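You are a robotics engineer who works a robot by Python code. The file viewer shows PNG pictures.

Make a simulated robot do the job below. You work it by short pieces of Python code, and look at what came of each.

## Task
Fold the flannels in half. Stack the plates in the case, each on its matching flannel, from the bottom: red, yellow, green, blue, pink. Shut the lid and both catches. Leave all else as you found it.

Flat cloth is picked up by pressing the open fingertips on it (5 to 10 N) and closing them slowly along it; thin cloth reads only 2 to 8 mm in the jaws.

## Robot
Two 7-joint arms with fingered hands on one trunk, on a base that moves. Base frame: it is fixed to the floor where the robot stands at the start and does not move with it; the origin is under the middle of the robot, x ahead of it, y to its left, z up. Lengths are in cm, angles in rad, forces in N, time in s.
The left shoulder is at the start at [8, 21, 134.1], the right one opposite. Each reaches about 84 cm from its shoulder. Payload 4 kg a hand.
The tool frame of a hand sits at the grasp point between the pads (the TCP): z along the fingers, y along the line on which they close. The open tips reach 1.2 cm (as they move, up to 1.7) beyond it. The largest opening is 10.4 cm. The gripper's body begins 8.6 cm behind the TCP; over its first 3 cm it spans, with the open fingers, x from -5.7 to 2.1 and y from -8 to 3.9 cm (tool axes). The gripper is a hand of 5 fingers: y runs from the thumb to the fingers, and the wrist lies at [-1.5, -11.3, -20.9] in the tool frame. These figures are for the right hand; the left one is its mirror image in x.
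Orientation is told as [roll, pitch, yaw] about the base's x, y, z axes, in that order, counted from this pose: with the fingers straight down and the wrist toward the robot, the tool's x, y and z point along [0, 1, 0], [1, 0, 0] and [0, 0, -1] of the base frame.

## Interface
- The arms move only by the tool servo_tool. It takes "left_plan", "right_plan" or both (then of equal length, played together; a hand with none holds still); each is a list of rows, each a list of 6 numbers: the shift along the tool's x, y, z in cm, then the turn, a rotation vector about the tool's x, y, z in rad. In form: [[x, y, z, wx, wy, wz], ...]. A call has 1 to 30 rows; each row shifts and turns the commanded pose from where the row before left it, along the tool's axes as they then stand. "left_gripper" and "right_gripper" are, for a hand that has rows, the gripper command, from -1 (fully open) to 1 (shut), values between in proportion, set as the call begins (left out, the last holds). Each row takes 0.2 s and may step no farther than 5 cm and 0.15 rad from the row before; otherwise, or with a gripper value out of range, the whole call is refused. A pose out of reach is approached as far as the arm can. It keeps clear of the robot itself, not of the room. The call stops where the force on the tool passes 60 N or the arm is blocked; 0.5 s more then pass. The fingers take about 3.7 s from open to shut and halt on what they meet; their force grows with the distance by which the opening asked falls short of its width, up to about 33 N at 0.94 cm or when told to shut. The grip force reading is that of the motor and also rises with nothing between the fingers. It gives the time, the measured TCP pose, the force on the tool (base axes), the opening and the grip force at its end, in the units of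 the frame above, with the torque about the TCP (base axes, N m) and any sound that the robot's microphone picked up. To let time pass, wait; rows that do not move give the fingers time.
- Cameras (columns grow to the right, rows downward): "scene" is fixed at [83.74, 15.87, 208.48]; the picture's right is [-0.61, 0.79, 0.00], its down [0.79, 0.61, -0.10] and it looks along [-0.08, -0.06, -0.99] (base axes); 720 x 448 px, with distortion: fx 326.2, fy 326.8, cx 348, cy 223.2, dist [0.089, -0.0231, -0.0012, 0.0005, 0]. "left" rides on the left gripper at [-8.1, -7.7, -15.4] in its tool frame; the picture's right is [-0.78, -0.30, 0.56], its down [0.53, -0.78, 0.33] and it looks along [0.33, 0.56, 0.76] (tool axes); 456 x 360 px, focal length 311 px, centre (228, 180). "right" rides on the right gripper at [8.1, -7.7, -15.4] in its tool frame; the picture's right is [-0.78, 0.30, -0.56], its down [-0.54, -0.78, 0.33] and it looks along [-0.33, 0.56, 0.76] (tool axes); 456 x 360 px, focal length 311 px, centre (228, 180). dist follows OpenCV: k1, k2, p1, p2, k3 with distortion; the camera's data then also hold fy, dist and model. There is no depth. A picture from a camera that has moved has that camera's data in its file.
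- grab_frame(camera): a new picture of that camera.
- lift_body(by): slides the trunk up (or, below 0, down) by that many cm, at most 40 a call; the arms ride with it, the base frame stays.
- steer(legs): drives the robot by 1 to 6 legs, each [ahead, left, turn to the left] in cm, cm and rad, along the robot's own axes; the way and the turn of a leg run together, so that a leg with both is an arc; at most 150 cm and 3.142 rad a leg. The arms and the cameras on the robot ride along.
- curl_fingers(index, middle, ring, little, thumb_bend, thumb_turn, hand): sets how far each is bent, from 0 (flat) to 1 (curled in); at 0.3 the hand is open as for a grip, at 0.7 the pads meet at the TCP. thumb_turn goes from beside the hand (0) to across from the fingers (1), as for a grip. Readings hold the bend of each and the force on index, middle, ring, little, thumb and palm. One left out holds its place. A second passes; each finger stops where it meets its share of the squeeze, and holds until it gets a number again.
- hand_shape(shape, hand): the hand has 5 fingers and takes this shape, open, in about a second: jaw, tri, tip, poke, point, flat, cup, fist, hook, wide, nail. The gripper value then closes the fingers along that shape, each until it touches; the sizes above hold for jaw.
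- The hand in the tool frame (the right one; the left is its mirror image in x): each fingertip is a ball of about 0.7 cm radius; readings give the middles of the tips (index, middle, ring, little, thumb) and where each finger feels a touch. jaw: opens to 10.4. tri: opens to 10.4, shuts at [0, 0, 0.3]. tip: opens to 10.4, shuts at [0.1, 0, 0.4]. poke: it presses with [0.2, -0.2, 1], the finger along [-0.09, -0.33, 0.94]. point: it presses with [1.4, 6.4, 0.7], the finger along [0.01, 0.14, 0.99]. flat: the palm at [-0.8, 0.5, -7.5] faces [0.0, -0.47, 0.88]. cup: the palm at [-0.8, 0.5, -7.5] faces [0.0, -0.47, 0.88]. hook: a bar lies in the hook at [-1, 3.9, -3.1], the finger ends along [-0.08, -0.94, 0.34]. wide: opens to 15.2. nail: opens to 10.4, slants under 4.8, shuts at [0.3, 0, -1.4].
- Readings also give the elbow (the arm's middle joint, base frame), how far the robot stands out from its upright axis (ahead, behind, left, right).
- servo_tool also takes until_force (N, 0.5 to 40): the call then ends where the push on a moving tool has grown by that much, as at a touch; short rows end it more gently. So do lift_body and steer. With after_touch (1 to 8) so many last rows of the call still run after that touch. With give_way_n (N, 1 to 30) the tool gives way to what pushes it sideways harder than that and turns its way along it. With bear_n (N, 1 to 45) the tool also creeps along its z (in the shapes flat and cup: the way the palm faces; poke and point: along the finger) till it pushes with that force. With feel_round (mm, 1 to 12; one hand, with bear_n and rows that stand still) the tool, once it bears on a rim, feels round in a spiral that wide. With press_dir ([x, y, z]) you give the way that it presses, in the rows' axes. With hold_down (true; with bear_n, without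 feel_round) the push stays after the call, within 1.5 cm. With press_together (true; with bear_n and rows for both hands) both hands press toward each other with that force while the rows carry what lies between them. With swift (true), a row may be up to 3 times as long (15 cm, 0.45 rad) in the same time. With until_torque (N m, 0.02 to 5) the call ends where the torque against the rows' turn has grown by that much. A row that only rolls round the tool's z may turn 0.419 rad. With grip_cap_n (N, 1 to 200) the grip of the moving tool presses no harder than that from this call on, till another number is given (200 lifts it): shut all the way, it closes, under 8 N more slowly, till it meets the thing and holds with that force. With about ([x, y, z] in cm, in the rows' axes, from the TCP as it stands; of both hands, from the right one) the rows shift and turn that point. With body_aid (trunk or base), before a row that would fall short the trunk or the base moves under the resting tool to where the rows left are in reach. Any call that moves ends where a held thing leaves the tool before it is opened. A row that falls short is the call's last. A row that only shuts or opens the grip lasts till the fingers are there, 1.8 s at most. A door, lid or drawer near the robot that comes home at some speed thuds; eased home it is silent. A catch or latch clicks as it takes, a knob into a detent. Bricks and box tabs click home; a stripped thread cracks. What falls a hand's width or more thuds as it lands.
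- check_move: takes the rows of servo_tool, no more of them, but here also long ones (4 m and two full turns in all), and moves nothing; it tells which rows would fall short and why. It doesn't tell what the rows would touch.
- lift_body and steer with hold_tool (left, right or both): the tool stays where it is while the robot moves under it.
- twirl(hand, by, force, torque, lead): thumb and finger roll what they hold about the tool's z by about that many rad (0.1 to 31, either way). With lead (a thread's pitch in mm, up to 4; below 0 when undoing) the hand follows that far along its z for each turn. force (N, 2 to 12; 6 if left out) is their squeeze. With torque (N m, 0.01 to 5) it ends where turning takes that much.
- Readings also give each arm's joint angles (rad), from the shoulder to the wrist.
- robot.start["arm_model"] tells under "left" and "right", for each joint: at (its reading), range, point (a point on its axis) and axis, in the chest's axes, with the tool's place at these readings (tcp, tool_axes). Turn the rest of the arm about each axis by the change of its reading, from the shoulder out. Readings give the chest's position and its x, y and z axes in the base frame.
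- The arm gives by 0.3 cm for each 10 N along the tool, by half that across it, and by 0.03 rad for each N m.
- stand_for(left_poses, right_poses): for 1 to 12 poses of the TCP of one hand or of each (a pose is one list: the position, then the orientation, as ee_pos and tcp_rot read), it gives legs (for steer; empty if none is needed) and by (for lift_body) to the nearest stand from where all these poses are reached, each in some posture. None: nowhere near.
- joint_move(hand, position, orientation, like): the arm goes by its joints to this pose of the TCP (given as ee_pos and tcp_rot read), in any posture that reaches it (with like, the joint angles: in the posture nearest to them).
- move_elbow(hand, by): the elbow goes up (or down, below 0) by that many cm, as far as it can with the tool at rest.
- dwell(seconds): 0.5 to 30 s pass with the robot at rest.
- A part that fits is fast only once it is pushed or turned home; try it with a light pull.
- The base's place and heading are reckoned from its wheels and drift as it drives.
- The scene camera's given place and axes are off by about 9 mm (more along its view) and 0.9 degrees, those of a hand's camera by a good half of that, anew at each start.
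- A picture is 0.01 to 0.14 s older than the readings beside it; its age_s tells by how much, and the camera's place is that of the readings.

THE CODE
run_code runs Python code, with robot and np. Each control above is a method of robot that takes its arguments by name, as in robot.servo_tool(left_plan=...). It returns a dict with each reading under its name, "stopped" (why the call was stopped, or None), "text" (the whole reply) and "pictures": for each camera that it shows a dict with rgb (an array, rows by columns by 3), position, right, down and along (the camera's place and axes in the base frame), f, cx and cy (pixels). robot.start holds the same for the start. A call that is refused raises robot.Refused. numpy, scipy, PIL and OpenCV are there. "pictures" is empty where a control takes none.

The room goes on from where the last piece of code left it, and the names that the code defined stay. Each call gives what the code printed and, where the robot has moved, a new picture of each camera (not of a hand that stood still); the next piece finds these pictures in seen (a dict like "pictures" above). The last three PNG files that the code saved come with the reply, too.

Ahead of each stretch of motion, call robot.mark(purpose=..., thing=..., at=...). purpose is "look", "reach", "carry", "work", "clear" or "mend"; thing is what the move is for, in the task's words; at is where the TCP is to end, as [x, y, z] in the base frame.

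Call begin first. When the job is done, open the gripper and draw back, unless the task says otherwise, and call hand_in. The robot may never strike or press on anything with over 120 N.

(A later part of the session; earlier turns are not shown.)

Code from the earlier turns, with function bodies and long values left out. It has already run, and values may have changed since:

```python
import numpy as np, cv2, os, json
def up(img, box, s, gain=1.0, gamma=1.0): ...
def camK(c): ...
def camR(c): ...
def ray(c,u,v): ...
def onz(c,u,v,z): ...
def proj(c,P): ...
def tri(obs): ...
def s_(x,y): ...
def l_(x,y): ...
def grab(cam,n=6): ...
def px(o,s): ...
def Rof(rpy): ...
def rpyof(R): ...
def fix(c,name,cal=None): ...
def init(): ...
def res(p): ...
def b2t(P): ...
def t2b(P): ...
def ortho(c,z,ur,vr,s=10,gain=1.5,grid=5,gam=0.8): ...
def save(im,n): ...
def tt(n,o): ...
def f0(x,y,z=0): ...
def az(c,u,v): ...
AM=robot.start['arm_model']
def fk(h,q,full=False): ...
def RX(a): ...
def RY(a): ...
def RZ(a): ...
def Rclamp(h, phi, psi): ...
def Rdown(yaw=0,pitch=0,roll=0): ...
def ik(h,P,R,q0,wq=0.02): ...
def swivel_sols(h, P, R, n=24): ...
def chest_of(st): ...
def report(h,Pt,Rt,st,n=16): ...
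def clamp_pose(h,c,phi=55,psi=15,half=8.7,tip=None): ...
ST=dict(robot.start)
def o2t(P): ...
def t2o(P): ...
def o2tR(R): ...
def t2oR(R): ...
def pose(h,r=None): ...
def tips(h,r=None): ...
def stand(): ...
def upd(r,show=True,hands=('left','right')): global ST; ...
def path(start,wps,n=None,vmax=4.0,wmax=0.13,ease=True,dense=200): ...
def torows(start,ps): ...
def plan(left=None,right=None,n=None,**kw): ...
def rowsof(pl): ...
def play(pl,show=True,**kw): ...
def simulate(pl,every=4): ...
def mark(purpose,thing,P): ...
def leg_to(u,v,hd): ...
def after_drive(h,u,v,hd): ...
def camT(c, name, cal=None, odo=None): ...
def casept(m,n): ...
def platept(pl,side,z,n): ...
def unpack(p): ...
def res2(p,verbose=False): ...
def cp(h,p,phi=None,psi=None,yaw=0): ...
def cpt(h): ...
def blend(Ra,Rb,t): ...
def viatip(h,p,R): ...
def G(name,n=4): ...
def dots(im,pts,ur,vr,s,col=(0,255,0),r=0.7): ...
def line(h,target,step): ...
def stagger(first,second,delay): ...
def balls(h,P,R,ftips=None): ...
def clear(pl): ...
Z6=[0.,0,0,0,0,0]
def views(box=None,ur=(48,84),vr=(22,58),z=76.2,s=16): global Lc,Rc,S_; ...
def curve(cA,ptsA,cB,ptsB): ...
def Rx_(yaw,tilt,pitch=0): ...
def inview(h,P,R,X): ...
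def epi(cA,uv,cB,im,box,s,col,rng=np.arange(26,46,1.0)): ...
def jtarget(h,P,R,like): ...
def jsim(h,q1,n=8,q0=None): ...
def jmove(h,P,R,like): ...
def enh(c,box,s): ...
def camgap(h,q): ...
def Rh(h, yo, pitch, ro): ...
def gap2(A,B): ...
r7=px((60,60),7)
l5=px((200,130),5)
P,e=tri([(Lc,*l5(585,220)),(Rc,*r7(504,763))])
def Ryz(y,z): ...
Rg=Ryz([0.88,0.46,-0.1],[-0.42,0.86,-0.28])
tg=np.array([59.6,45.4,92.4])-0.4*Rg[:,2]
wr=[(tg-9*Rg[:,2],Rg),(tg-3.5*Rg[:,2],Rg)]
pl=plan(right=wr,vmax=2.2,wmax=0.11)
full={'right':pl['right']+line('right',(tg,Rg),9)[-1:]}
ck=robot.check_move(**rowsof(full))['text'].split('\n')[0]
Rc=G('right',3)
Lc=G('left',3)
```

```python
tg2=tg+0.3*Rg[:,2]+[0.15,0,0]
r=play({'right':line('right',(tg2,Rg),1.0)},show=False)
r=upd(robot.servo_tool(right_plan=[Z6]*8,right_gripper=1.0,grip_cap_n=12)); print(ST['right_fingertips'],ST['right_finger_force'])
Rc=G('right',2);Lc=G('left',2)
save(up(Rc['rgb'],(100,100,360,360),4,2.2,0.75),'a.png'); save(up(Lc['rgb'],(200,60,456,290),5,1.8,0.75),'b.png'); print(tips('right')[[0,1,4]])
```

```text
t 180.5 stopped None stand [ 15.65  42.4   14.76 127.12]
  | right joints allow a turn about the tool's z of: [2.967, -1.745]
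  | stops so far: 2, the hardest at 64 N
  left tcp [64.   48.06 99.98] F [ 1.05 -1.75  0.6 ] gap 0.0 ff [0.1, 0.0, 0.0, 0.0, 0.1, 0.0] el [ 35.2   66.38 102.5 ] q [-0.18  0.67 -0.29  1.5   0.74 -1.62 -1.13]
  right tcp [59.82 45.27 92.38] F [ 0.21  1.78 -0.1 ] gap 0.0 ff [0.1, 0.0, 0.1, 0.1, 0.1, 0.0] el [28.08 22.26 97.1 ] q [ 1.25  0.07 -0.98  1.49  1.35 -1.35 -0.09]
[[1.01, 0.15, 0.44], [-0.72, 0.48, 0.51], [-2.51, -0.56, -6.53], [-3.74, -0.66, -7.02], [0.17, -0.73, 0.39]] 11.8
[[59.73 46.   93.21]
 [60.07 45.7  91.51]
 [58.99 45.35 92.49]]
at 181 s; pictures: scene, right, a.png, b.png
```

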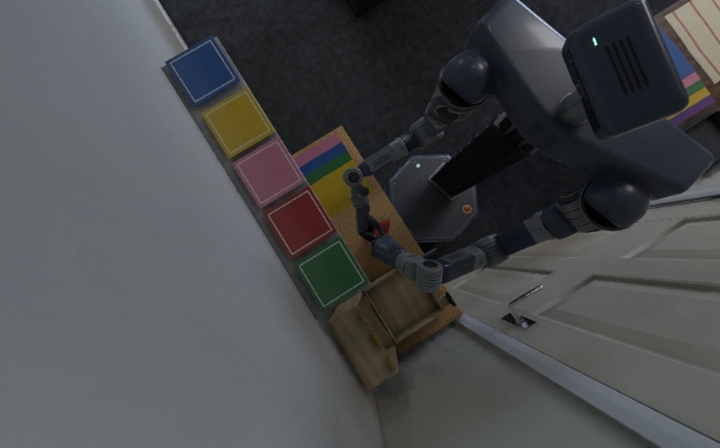

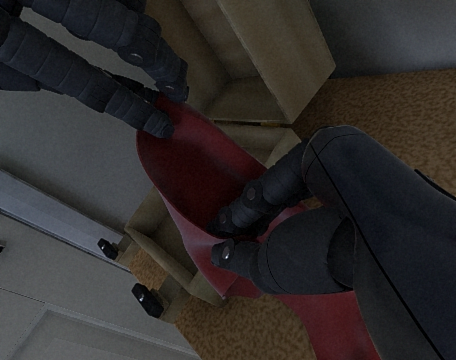

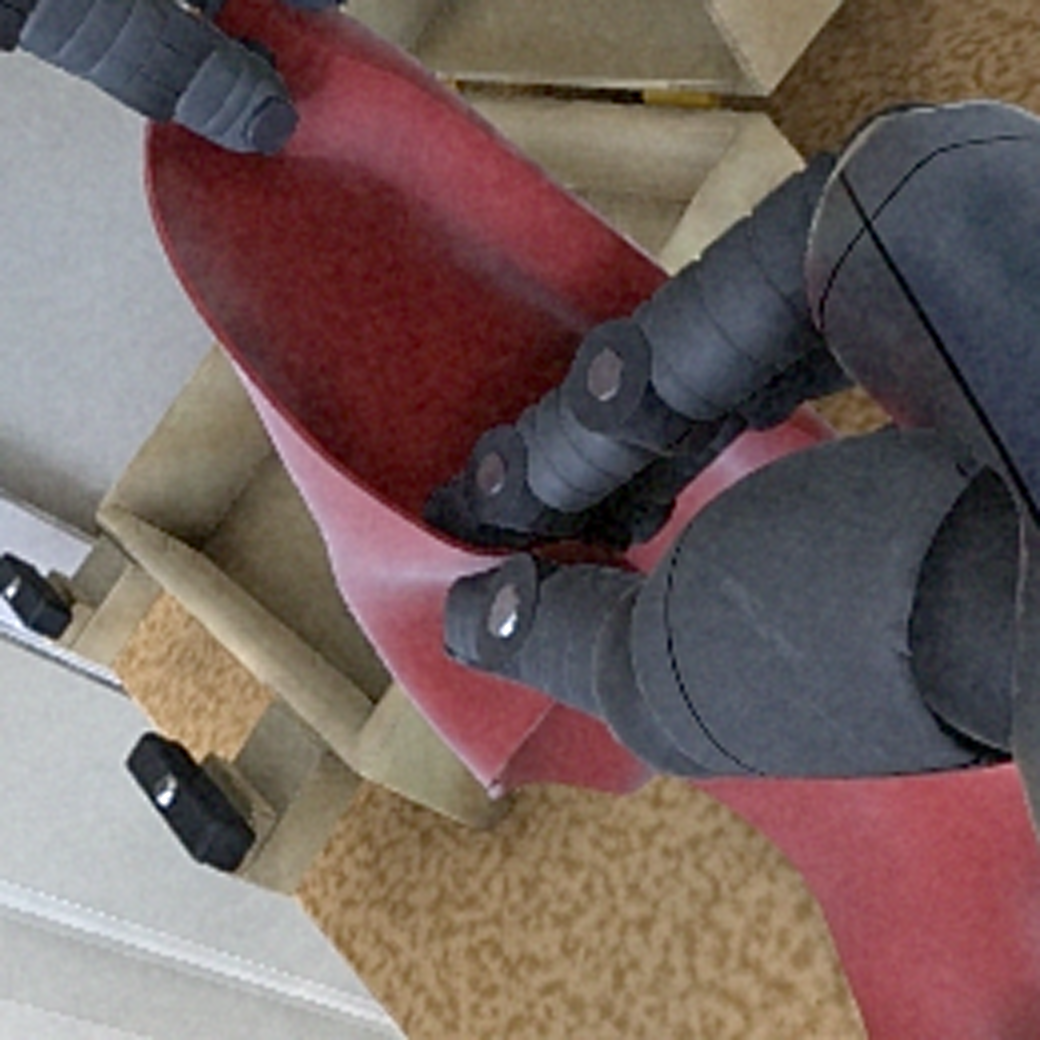

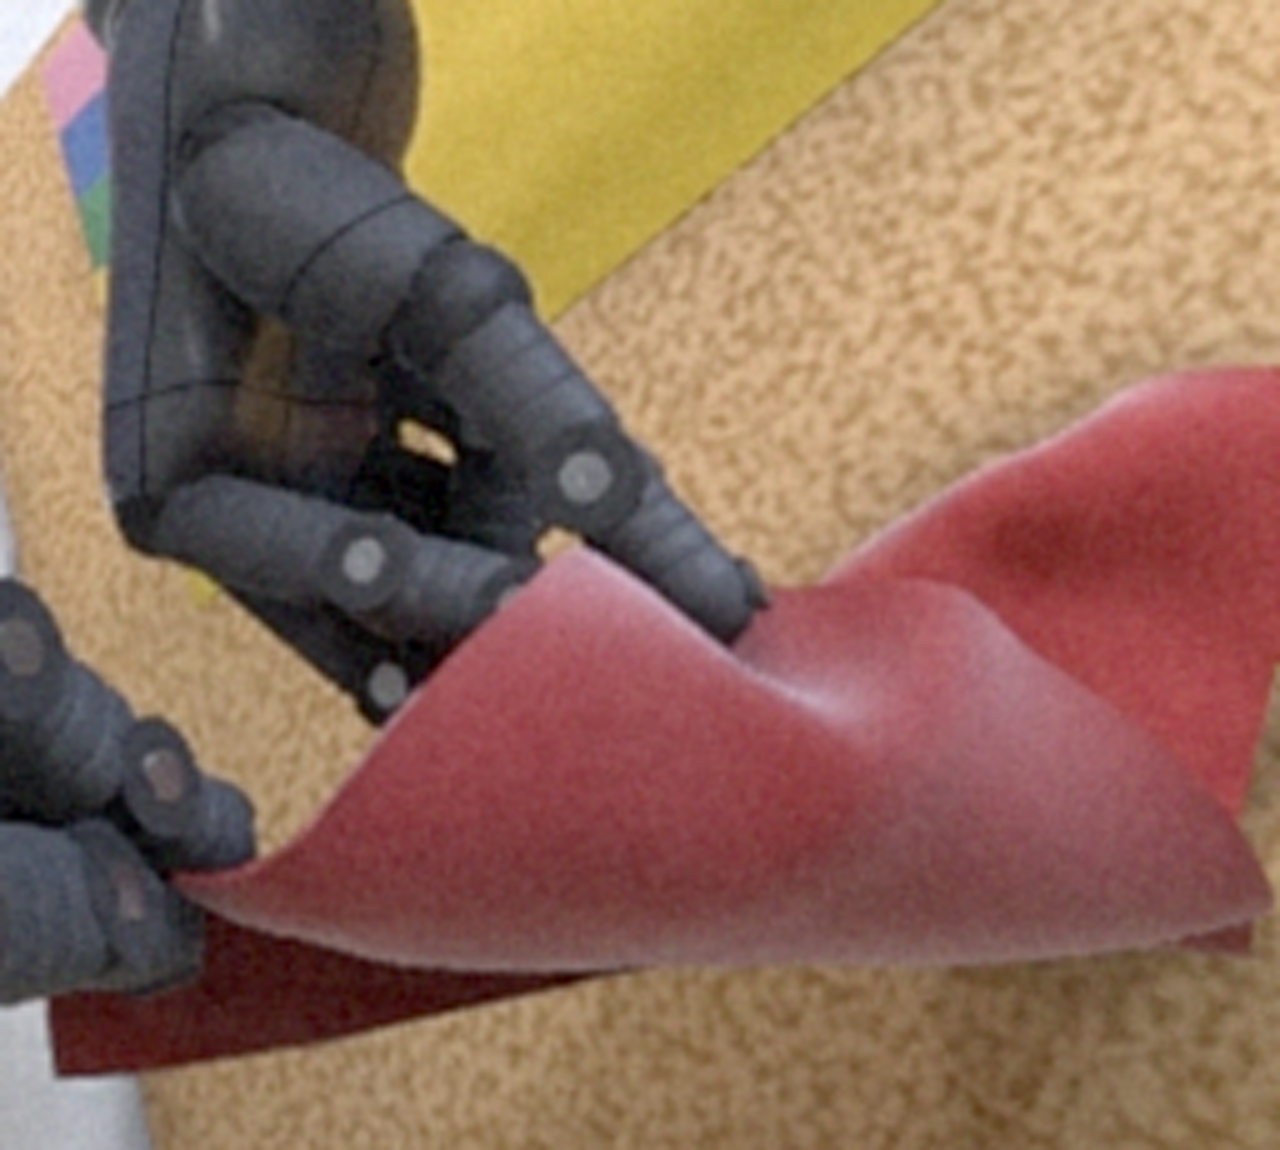

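```python
import inspect
print(pose('left'),pose('right'))
print(ST.keys())
```

```text
(array([64.  , 48.06, 99.98]), array([[ 0.96,  0.09,  0.27],
       [ 0.09, -1.  , -0.  ],
       [ 0.27,  0.03, -0.96]])) (array([59.82, 45.27, 92.38]), array([[-0.04,  0.91, -0.42],
       [ 0.29,  0.41,  0.86],
       [ 0.96, -0.08, -0.28]]))
dict_keys(['stopped', 'text', 'time', 'left_ee_pos', 'left_tcp_rot', 'left_wrist_force', 'left_ft_torque', 'left_finger_gap', 'left_finger_force', 'left_shape', 'left_bend', 'left_finger forces', 'left_fingertips', 'left_joint angles', 'left_elbow', 'right_ee_pos', 'right_tcp_rot', 'right_wrist_force', 'right_ft_torque', 'right_finger_gap', 'right_finger_force', 'right_shape', 'right_bend', 'right_finger forces', 'right_fingertips', 'right_joint angles', 'right_elbow', 'trunk travel left (down, up)', 'robot x, y, heading', 'stands out', 'chest position', 'chest axes', 'pictures', 'arm_model', 'left_mean force', 'right_mean force', "left joints allow a turn about the tool's z of", "right joints allow a turn about the tool's z of", 'right_touch', 'stopped in row 10 (right hand)', 'stopped in row 7 (left hand)', 'left hand out of reach, approached as far as the arm can', 'left_touch', 'stops so far', 'stopped in row 4 (left hand)', 'stopped in row 3 (left hand)'])
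at 181 s; pictures: none, as the robot has not moved
```

```python
views()
```

```text
at 181 s; pictures: a.png, b.png, c.png
```

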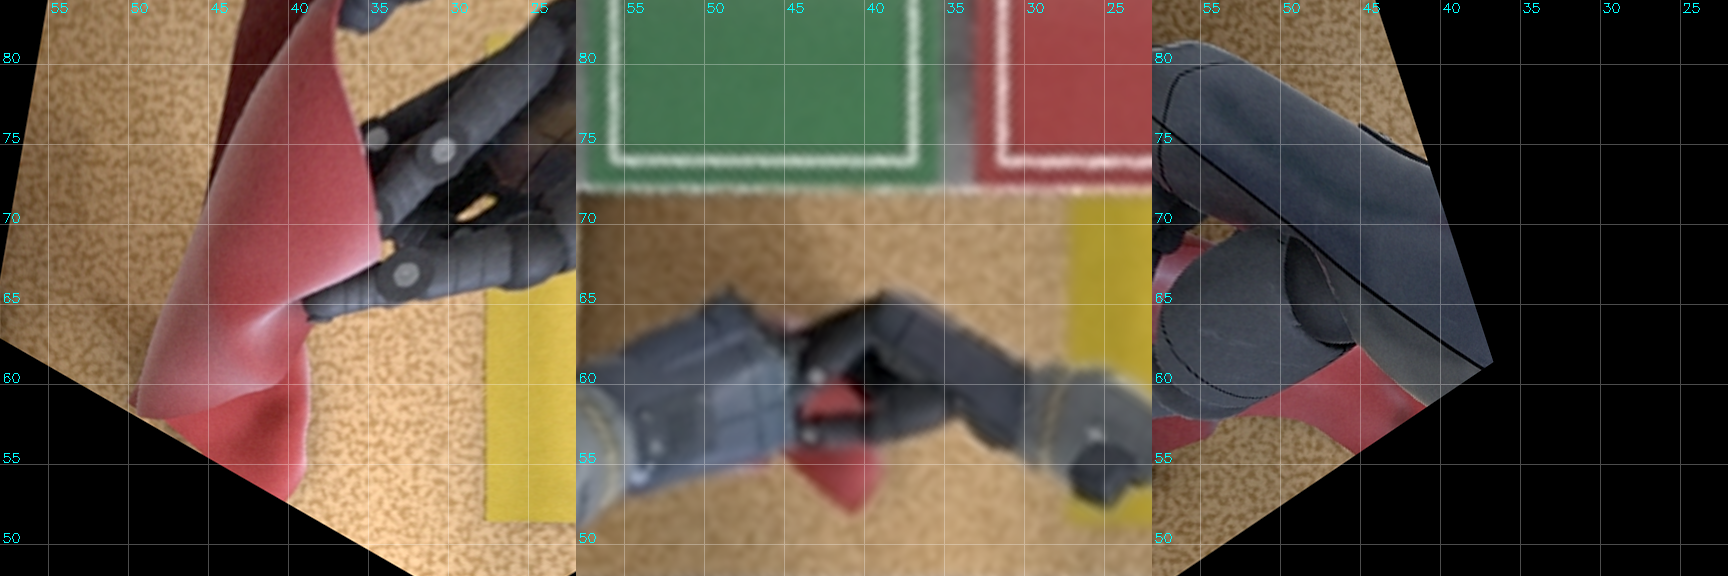

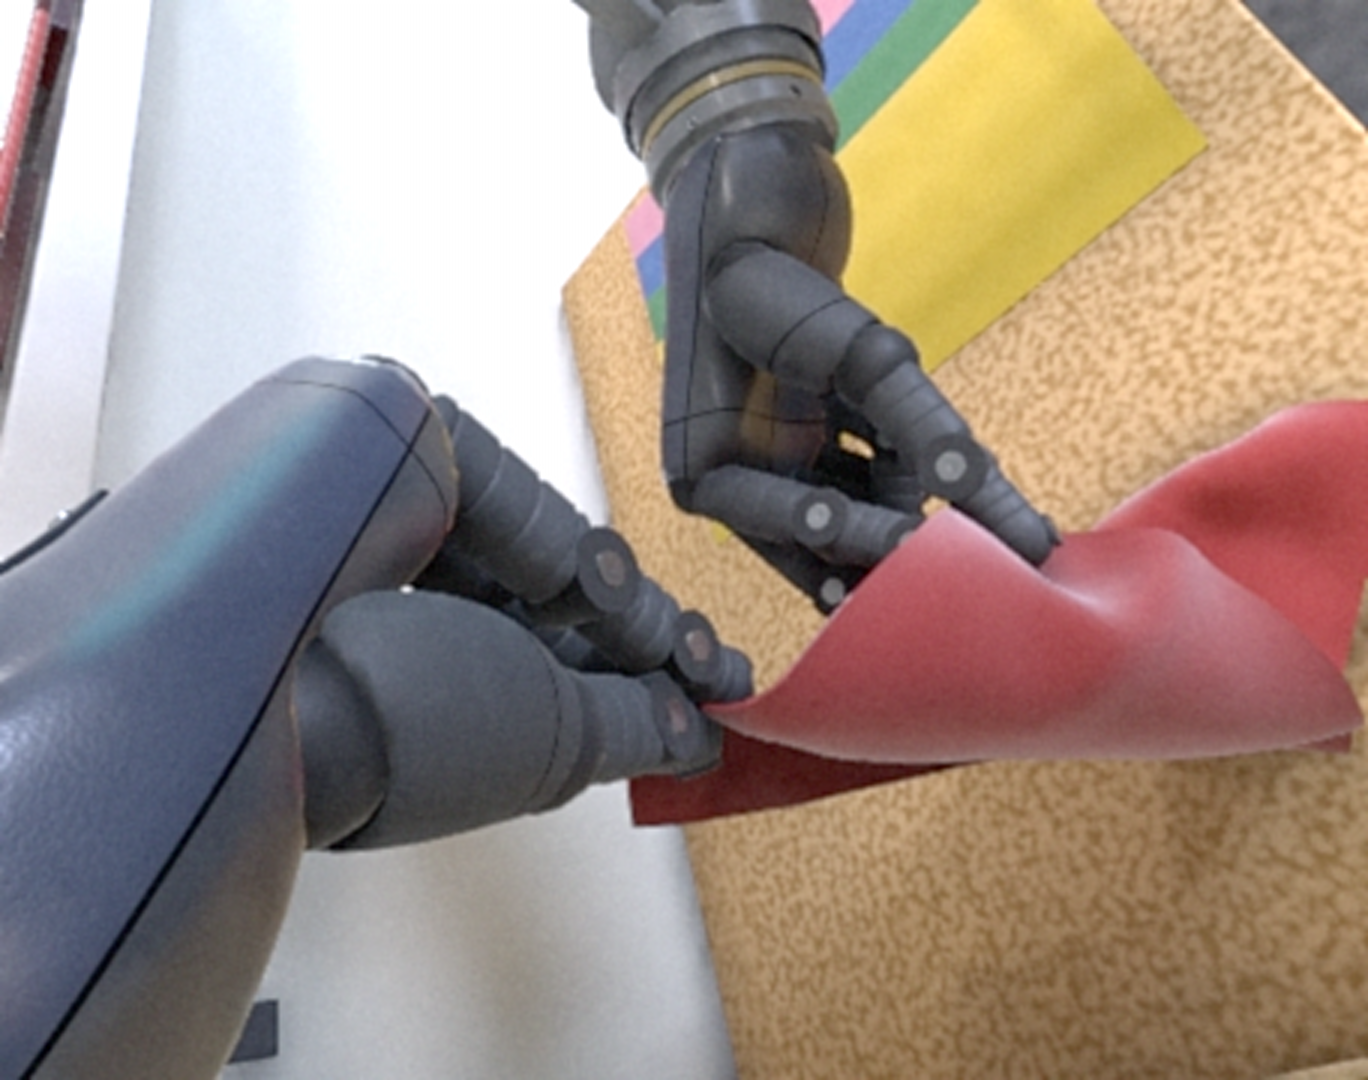

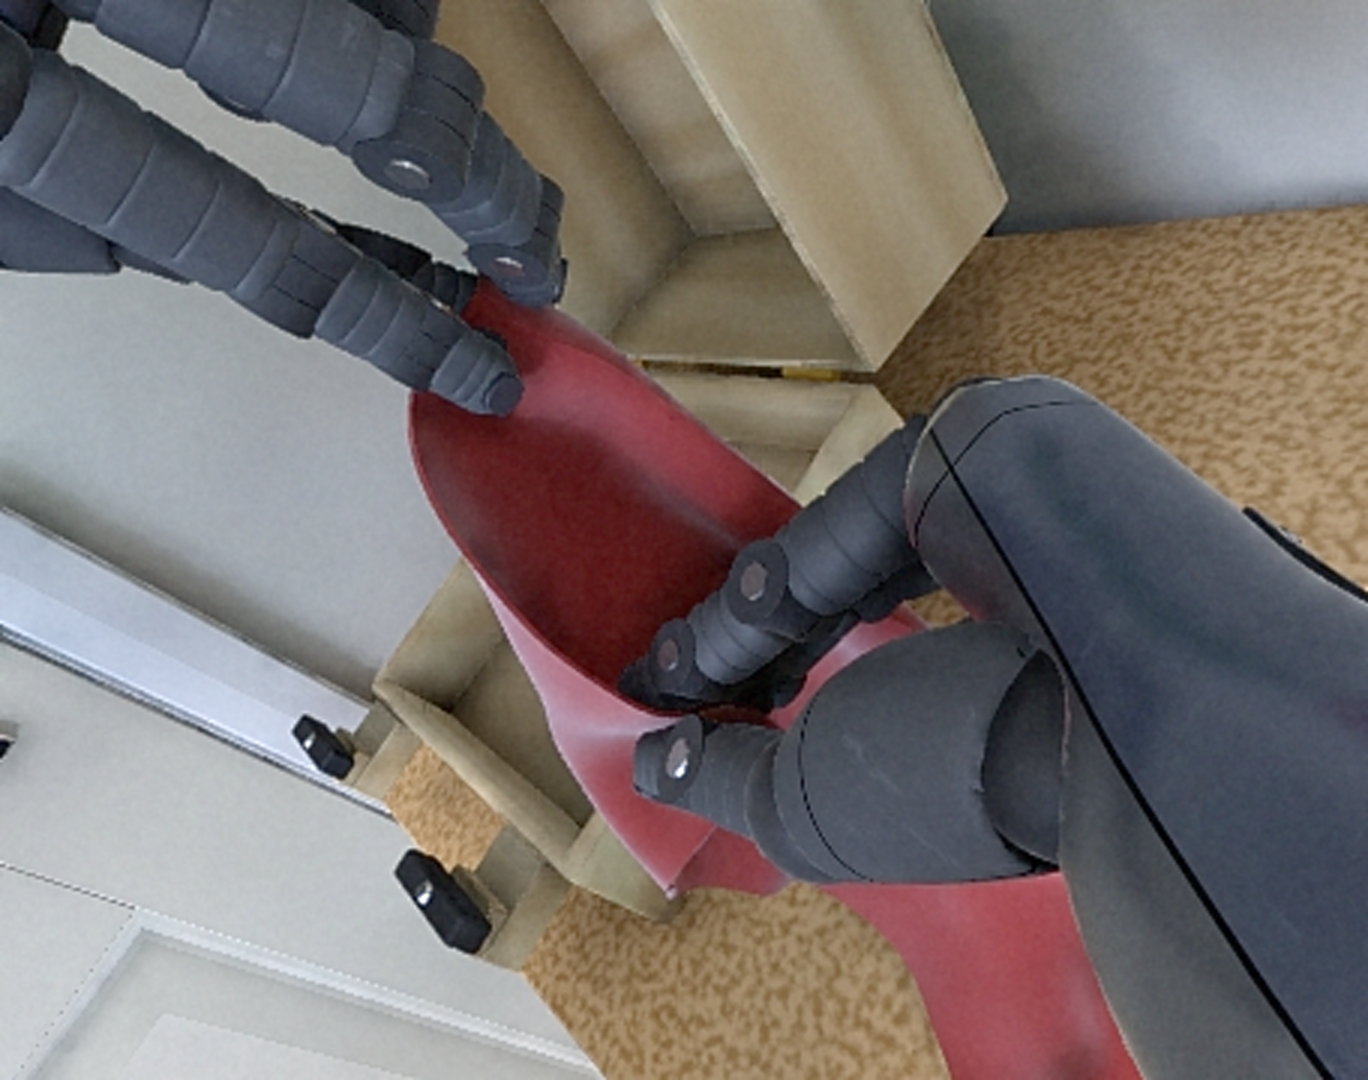

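```python
print('left tips',tips('left'));print('right tips',tips('right'))
imL=up(Lc['rgb'],(220,130,456,300),6,2.0,0.75); imR=up(Rc['rgb'],(110,70,340,320),5,2.4,0.75)
save(imL,'a.png'); save(imR,'b.png')
```

```text
left tips [[ 63.18  47.89  99.27]
 [ 65.33  47.83  99.81]
 [ 64.59  48.71 106.92]
 [ 65.56  48.93 107.76]
 [ 64.22  48.44  99.66]]
right tips [[59.73 46.   93.21]
 [60.07 45.7  91.51]
 [62.16 38.67 91.86]
 [62.32 37.85 90.83]
 [58.99 45.35 92.49]]
at 181 s; pictures: a.png, b.png
```

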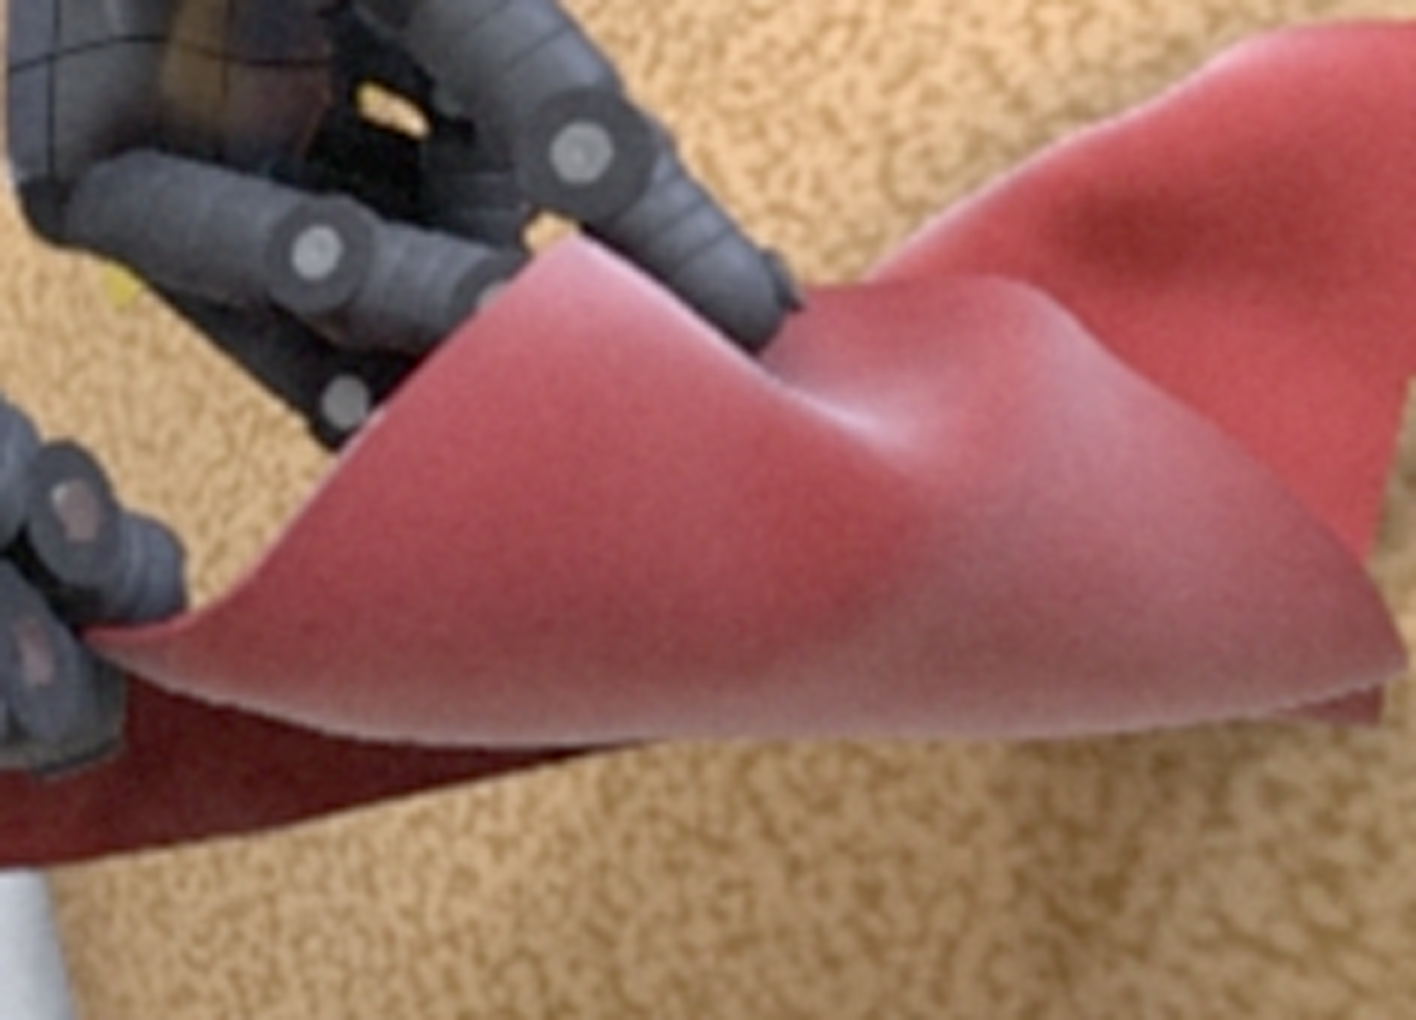

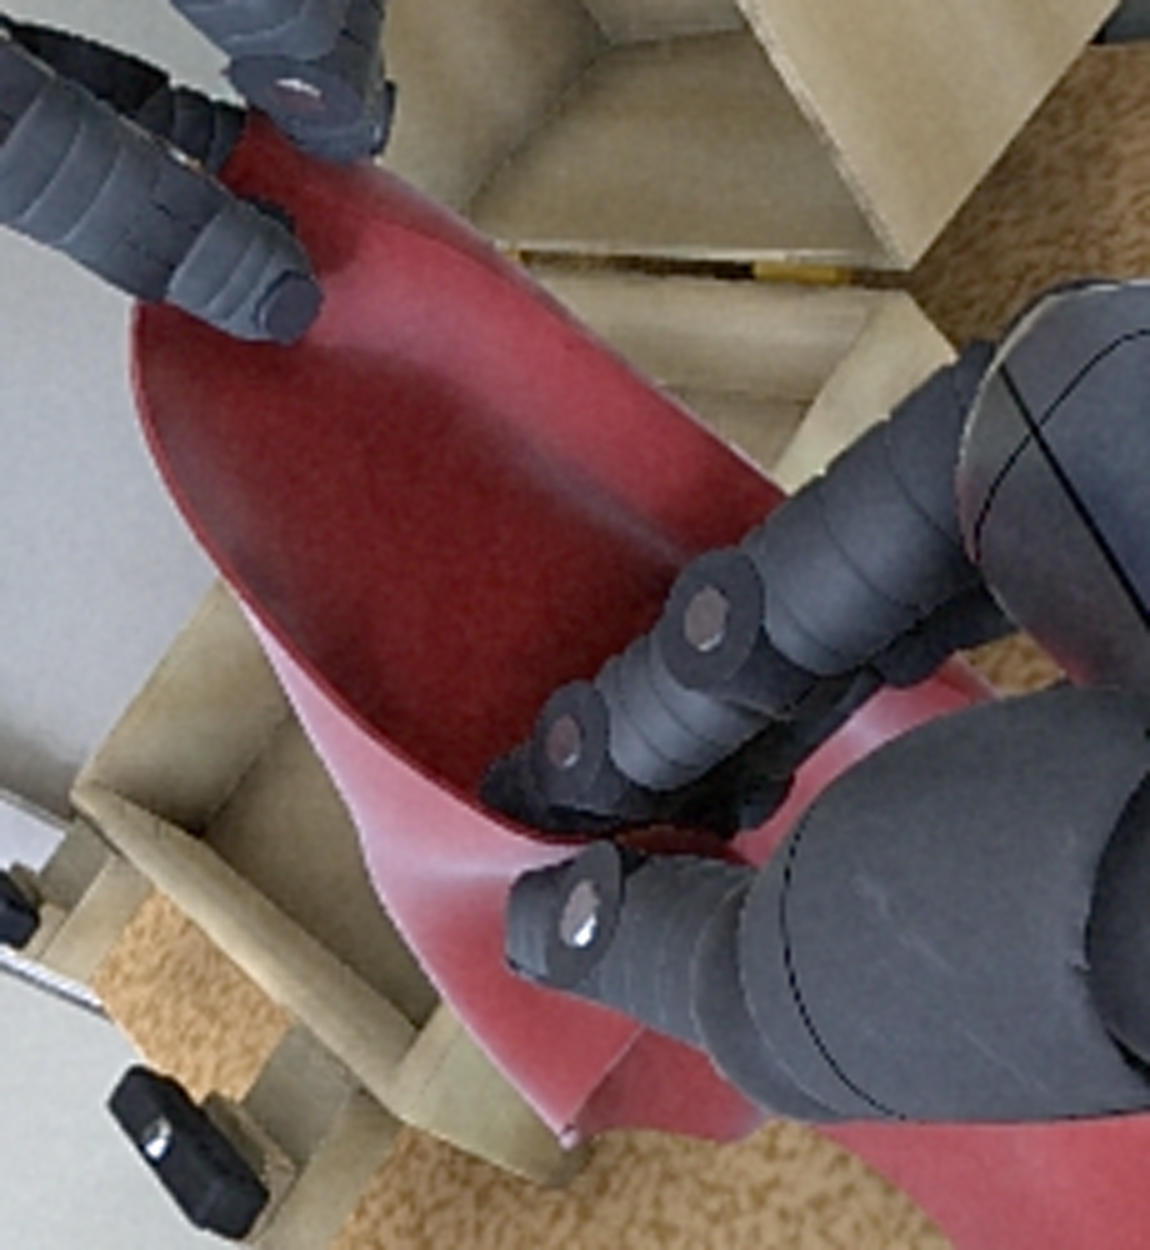

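```python
def gapat(RL,RR,d=10.0):
    return gap2(balls('left',np.array([60,d/2,100.]),RL),balls('right',np.array([60,-d/2,100.]),RR))
for (yl,rl,yr,rr) in [(0,0,0,0),(3,8,20,20),(0,8,10,28),(0,10,0,30),(5,10,15,20),(8,10,15,18),(10,10,10,18),(0,15,0,25),(10,12,12,16),(15,5,20,15)]:
    for p in (10,20,30):
        print((yl,rl,yr,rr),p,'%.1f'%gapat(Rh('left',yl,p,rl),Rh('right',yr,p,rr)),end='   ')
    print()
print(np.array(AM['left']['range']));print(np.array(AM['right']['range']))
print(ST['stands out'])
```

```text
(0, 0, 0, 0) 10 -2.9   (0, 0, 0, 0) 20 -2.9   (0, 0, 0, 0) 30 -2.9   
(3, 8, 20, 20) 10 2.2   (3, 8, 20, 20) 20 3.2   (3, 8, 20, 20) 30 4.1   
(0, 8, 10, 28) 10 2.1   (0, 8, 10, 28) 20 2.6   (0, 8, 10, 28) 30 2.9   
(0, 10, 0, 30) 10 1.4   (0, 10, 0, 30) 20 1.4   (0, 10, 0, 30) 30 1.4   
(5, 10, 15, 20) 10 2.2   (5, 10, 15, 20) 20 3.1   (5, 10, 15, 20) 30 3.8   
(8, 10, 15, 18) 10 2.2   (8, 10, 15, 18) 20 3.2   (8, 10, 15, 18) 30 4.1   
(10, 10, 10, 18) 10 1.6   (10, 10, 10, 18) 20 2.5   (10, 10, 10, 18) 30 3.2   
(0, 15, 0, 25) 10 1.3   (0, 15, 0, 25) 20 1.3   (0, 15, 0, 25) 30 1.3   
(10, 12, 12, 16) 10 2.0   (10, 12, 12, 16) 20 3.0   (10, 12, 12, 16) 30 3.8   
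(15, 5, 20, 15) 10 2.4   (15, 5, 20, 15) 20 3.9   (15, 5, 20, 15) 30 5.1   
[[-1.87  1.87]
 [-1.15  2.16]
 [-2.57  2.57]
 [ 0.03  2.57]
 [-2.86  2.86]
 [-2.01  2.01]
 [-3.    3.  ]]
[[-1.87  1.87]
 [-1.15  2.16]
 [-2.57  2.57]
 [ 0.03  2.57]
 [-2.86  2.86]
 [-2.01  2.01]
 [-3.    3.  ]]
[52.0, 27.0, 28.0, 36.0]
at 181 s; pictures: none, as the robot has not moved
```

```python
RL=Rh('left',6,20,10); RR=Rh('right',15,20,20)
def both(u,v,z,d=10.0,RL_=None,RR_=None):
    return (np.array([u,v+d/2,z]),RL if RL_ is None else RL_),(np.array([u,v-d/2,z]),RR if RR_ is None else RR_)
PL0,RL0=pose('left');PR0,RR0=pose('right')
wl=[(np.array([63.0,51.0,103.0]),blend(RL0,RL,0.45)),(np.array([62,54.0,109.]),RL)]
wr=[(np.array([61.0,43.8,98.5]),blend(RR0,RR,0.35)),(np.array([62,44.2,109.]),RR)]
pl=plan(left=wl,right=wr,vmax=2.0,wmax=0.11)
print(len(pl['left']),clear(pl))
print(np.round([np.linalg.norm(a[0]-b[0]) for a,b in zip(pl['left'],pl['right'])],1))
simulate(pl,3)
print(robot.check_move(**rowsof(pl))['text'])
print(np.array(AM['left']['point']))
```

```text
15 [5.  4.5 4.1 3.9 3.9 3.9 3.9 4.1 4.3 4.6 4.8 5.1 5.1 3.7 3.1]
[8.9 8.4 8.1 7.9 7.9 7.9 8.  8.1 8.4 8.6 8.9 9.2 9.5 9.7 9.8]
left 0 tcp [ 63.94  48.25 100.11] el [ 34.98  66.47 102.38] wr [ 58.28  59.82 120.18] q [-0.18  0.67 -0.29  1.5   0.74 -1.6  -1.11] err 0.000
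left 3 tcp [ 63.46  49.66 101.36] el [ 32.51  66.34 100.85] wr [ 55.09  61.73 120.15] q [-0.17  0.57 -0.23  1.65  0.67 -1.54 -0.88] err 0.000
left 6 tcp [ 62.98  51.07 103.1 ] el [30.22 65.91 99.68] wr [ 51.62  62.7  120.55] q [-0.18  0.49 -0.17  1.79  0.57 -1.47 -0.61] err 0.000
left 9 tcp [ 62.54  52.38 105.27] el [28.72 65.34 99.04] wr [ 48.43  62.58 121.57] q [-0.21  0.43 -0.14  1.93  0.42 -1.44 -0.31] err 0.000
left 12 tcp [ 62.14  53.59 107.92] el [28.53 64.67 98.96] wr [ 45.79  61.51 123.37] q [-0.27  0.42 -0.11  2.03  0.22 -1.46  0.03] err 0.000
left 14 tcp [ 62.  54. 109.] el [28.88 64.36 99.09] wr [ 45.01  60.91 124.23] q [-0.3   0.44 -0.11  2.06  0.13 -1.49  0.15] err 0.001
right 0 tcp [59.93 45.11 92.85] el [28.15 21.97 97.16] wr [58.18 22.06 98.67] q [ 1.24  0.08 -0.98  1.51  1.34 -1.34 -0.08] err 0.001
right 3 tcp [60.69 44.02 96.53] el [27.68 22.65 97.13] wr [ 56.59  22.29 105.42] q [ 1.27  0.05 -0.98  1.75  1.14 -1.35  0.01] err 0.000
right 6 tcp [ 61.24  43.8  100.38] el [28.11 21.99 97.16] wr [ 54.22  24.16 111.92] q [ 1.23  0.08 -1.02  1.98  0.92 -1.32  0.13] err 0.000
right 9 tcp [ 61.67  43.86 104.11] el [30.29 19.45 97.47] wr [ 51.53  26.87 117.41] q [ 1.14  0.18 -1.08  2.15  0.68 -1.29  0.31] err 0.000
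right 12 tcp [ 61.95  44.07 107.71] el [35.14 16.31 98.78] wr [ 48.67  30.15 121.8 ] q [ 0.96  0.36 -1.11  2.28  0.4  -1.35  0.54] err 0.000
right 14 tcp [ 62.   44.2 109. ] el [37.52 15.63 99.62] wr [ 47.6   31.48 123.11] q [ 0.88  0.44 -1.12  2.31  0.3  -1.4   0.62] err 0.000
every row is in reach
left fingertips at the last pose, as now bent (base frame): [[76.1, 27.8, 108.8], [77.4, 29.6, 108.4], [75.8, 33.1, 114.4], [76.2, 34.4, 114.7], [76.2, 29.0, 108.4]]
right fingertips at the last pose, as now bent (base frame): [[73.4, 20.8, 109.1], [73.6, 19.1, 108.5], [70.3, 15.4, 113.8], [70.2, 14.1, 113.8], [72.6, 20.0, 108.5]]
[[ 7.6  21.18  7.  ]
 [ 7.62 21.17  0.  ]
 [14.27 15.51 -2.18]
 [28.53  1.31 -8.5 ]
 [32.72  7.46 -2.11]
 [44.84 17.93 10.52]
 [49.07 17.93  4.95]]
at 181 s; pictures: scene
```

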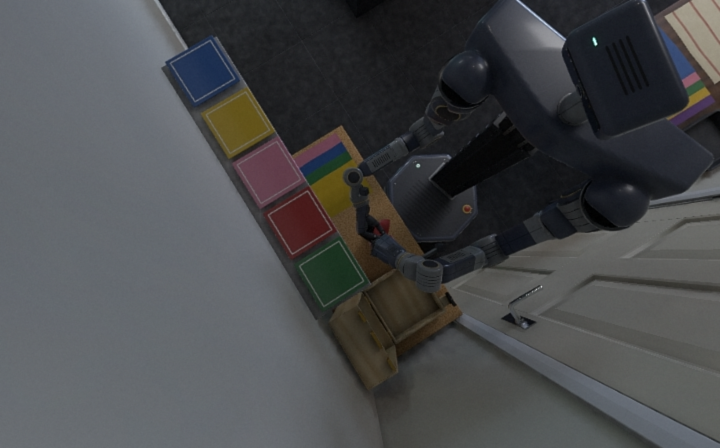

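```python
mark('mend','red flannel',wl[-1][0])
r=play(pl)
r=upd(robot.dwell(seconds=1.0),False)
views()
```

```text
t 184.0 stopped None stand [ 15.65  42.4   14.76 127.06]
  | left joints allow a turn about the tool's z of: [3.84, -3.491]
  | right joints allow a turn about the tool's z of: [0.698, -4.189]
  | stops so far: 2, the hardest at 64 N
  left tcp [ 62.05  54.   108.98] F [ 2.35 -3.3   0.8 ] gap 0.0 ff [0.0, 0.0, 0.1, 0.0, 0.1, 0.1] el [28.9  64.37 99.  ] q [-0.29  0.43 -0.12  2.08  0.13 -1.49  0.15]
  right tcp [ 62.05  44.31 109.02] F [ 1.26  0.34 -0.6 ] gap 0.0 ff [0.0, 0.0, 0.1, 0.0, 0.0, 0.0] el [38.4 15.1 99.9] q [ 0.87  0.47 -1.13  2.31  0.3  -1.42  0.66]
at 187 s; pictures: scene, right, left, a.png, b.png, c.png
```

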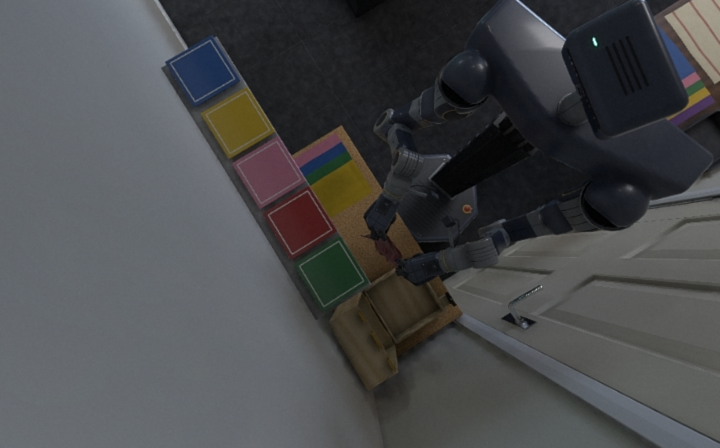

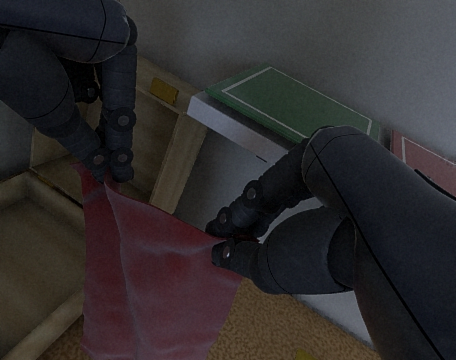

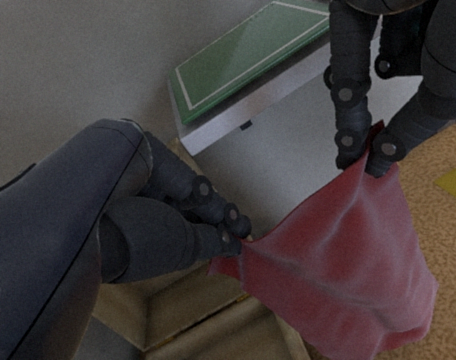

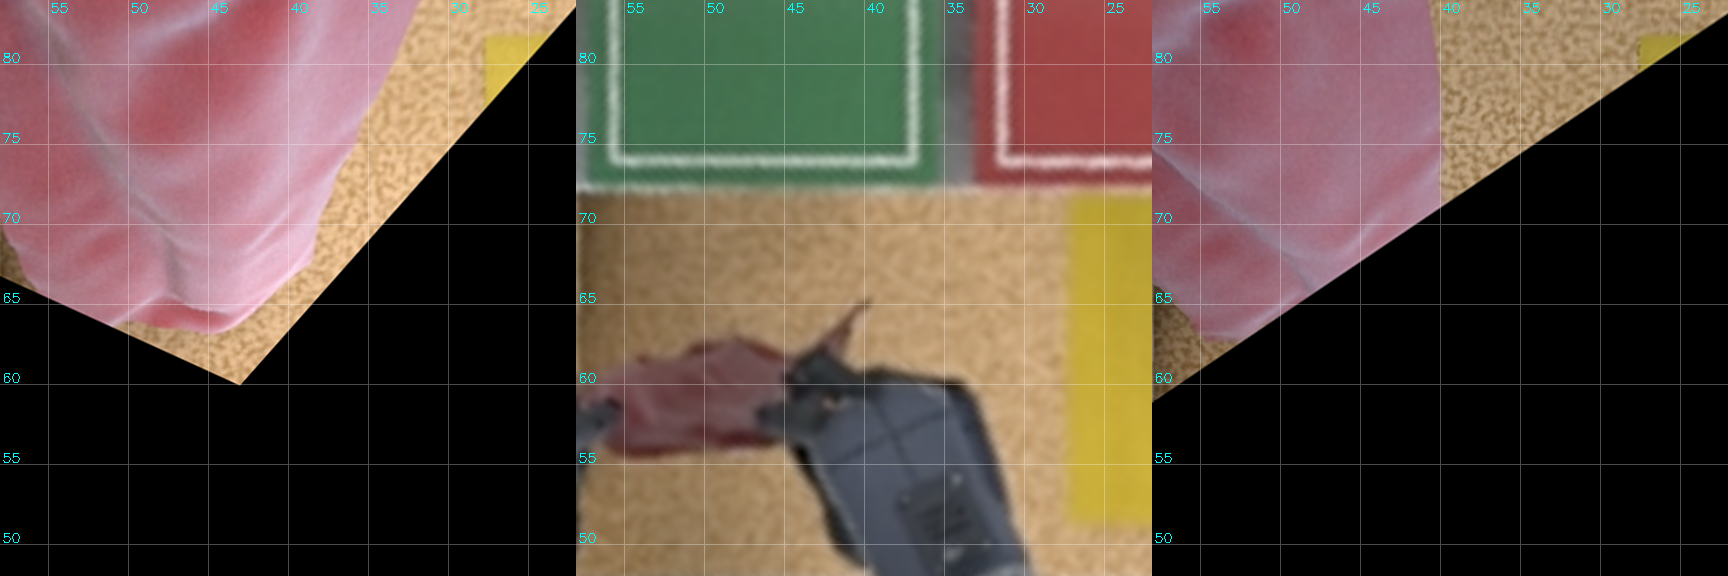

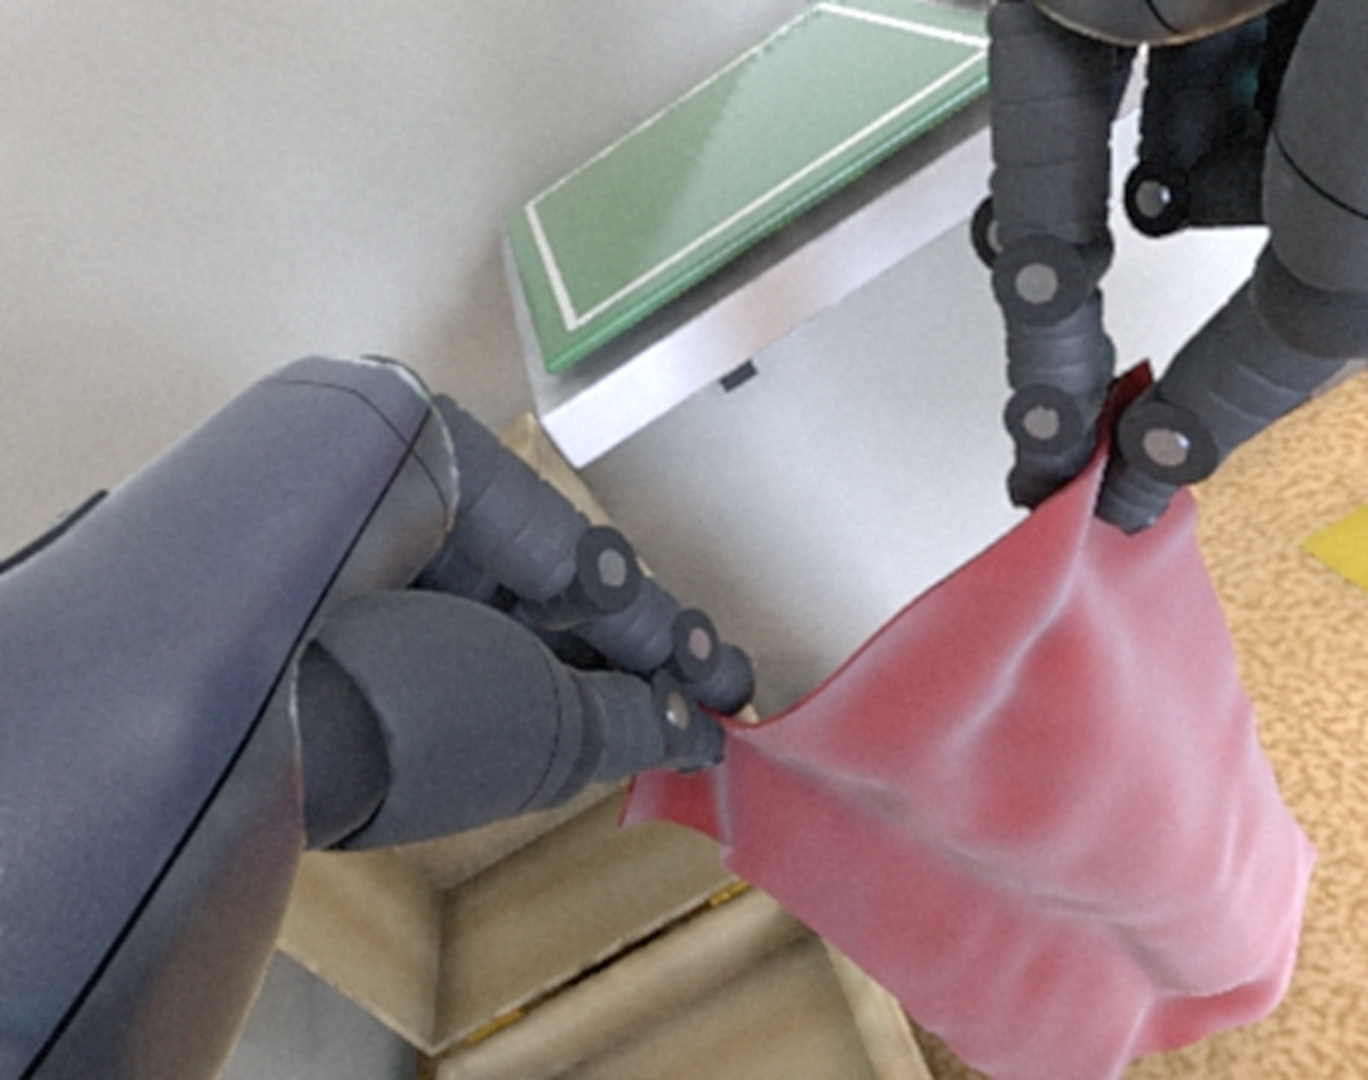

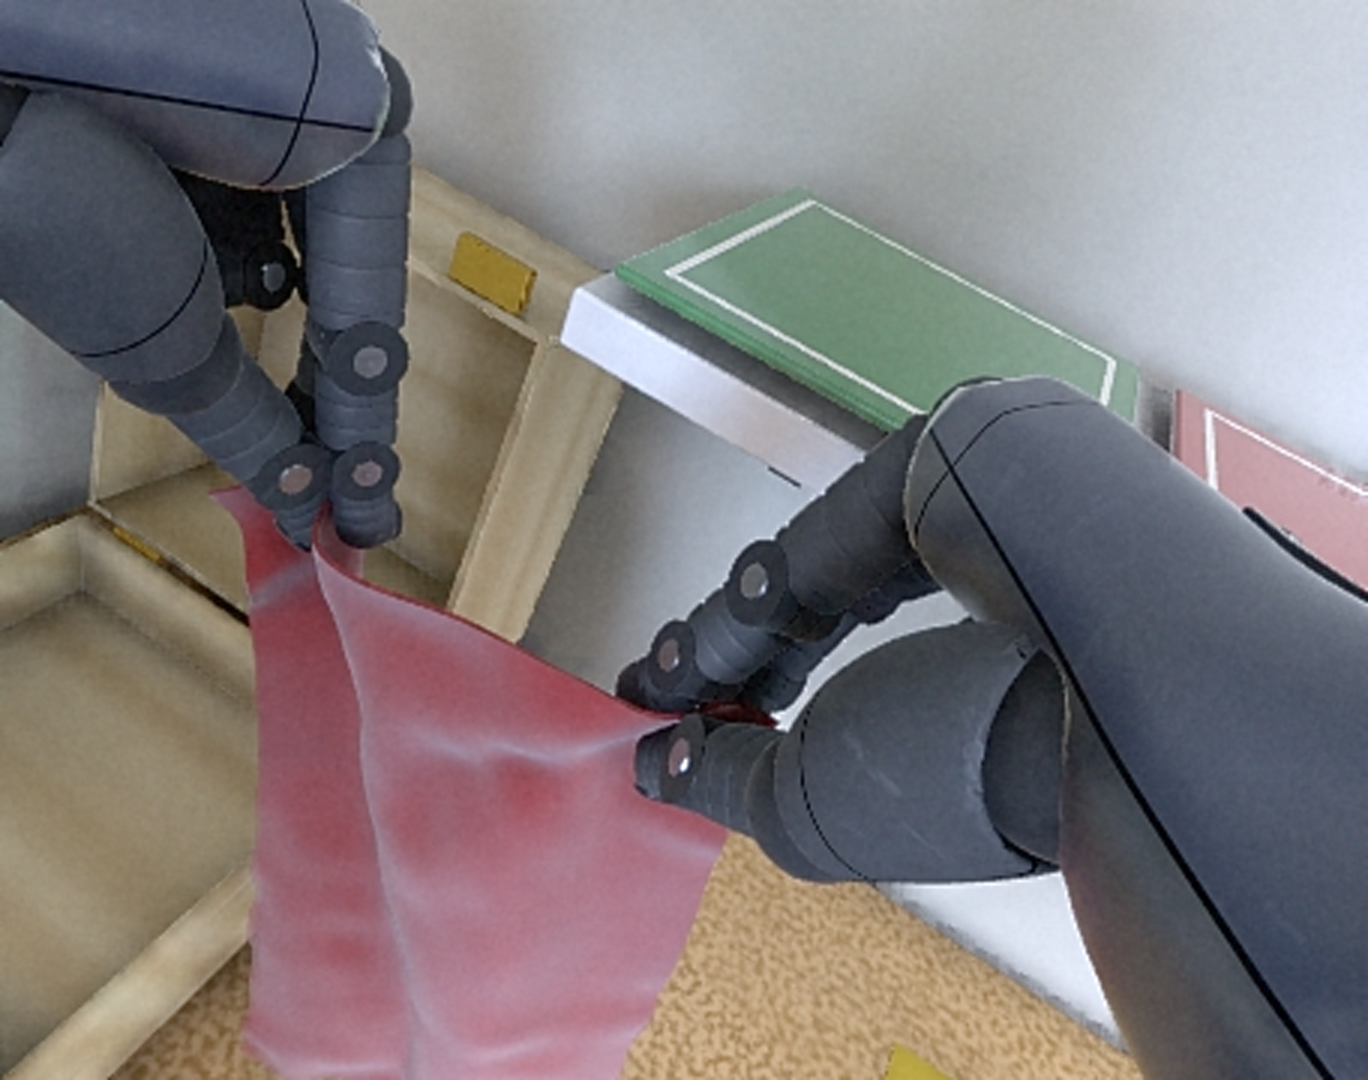

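```python
Rc=G('right',3);Lc=G('left',3);S_=G('scene',3)
print(Rc['sd'],Lc['sd'],S_['sd'])
save(ortho(S_,95,(52,72),(36,62),30,2.2),'a.png')
save(up(Lc['rgb'],(180,90,456,360),4,2.0,0.75),'b.png'); save(up(Rc['rgb'],(40,130,300,360),4,2.2,0.75),'c.png')
```

```text
1.7434563636779785 1.9914131164550781 0.642041027545929
at 187 s; pictures: a.png, b.png, c.png
```

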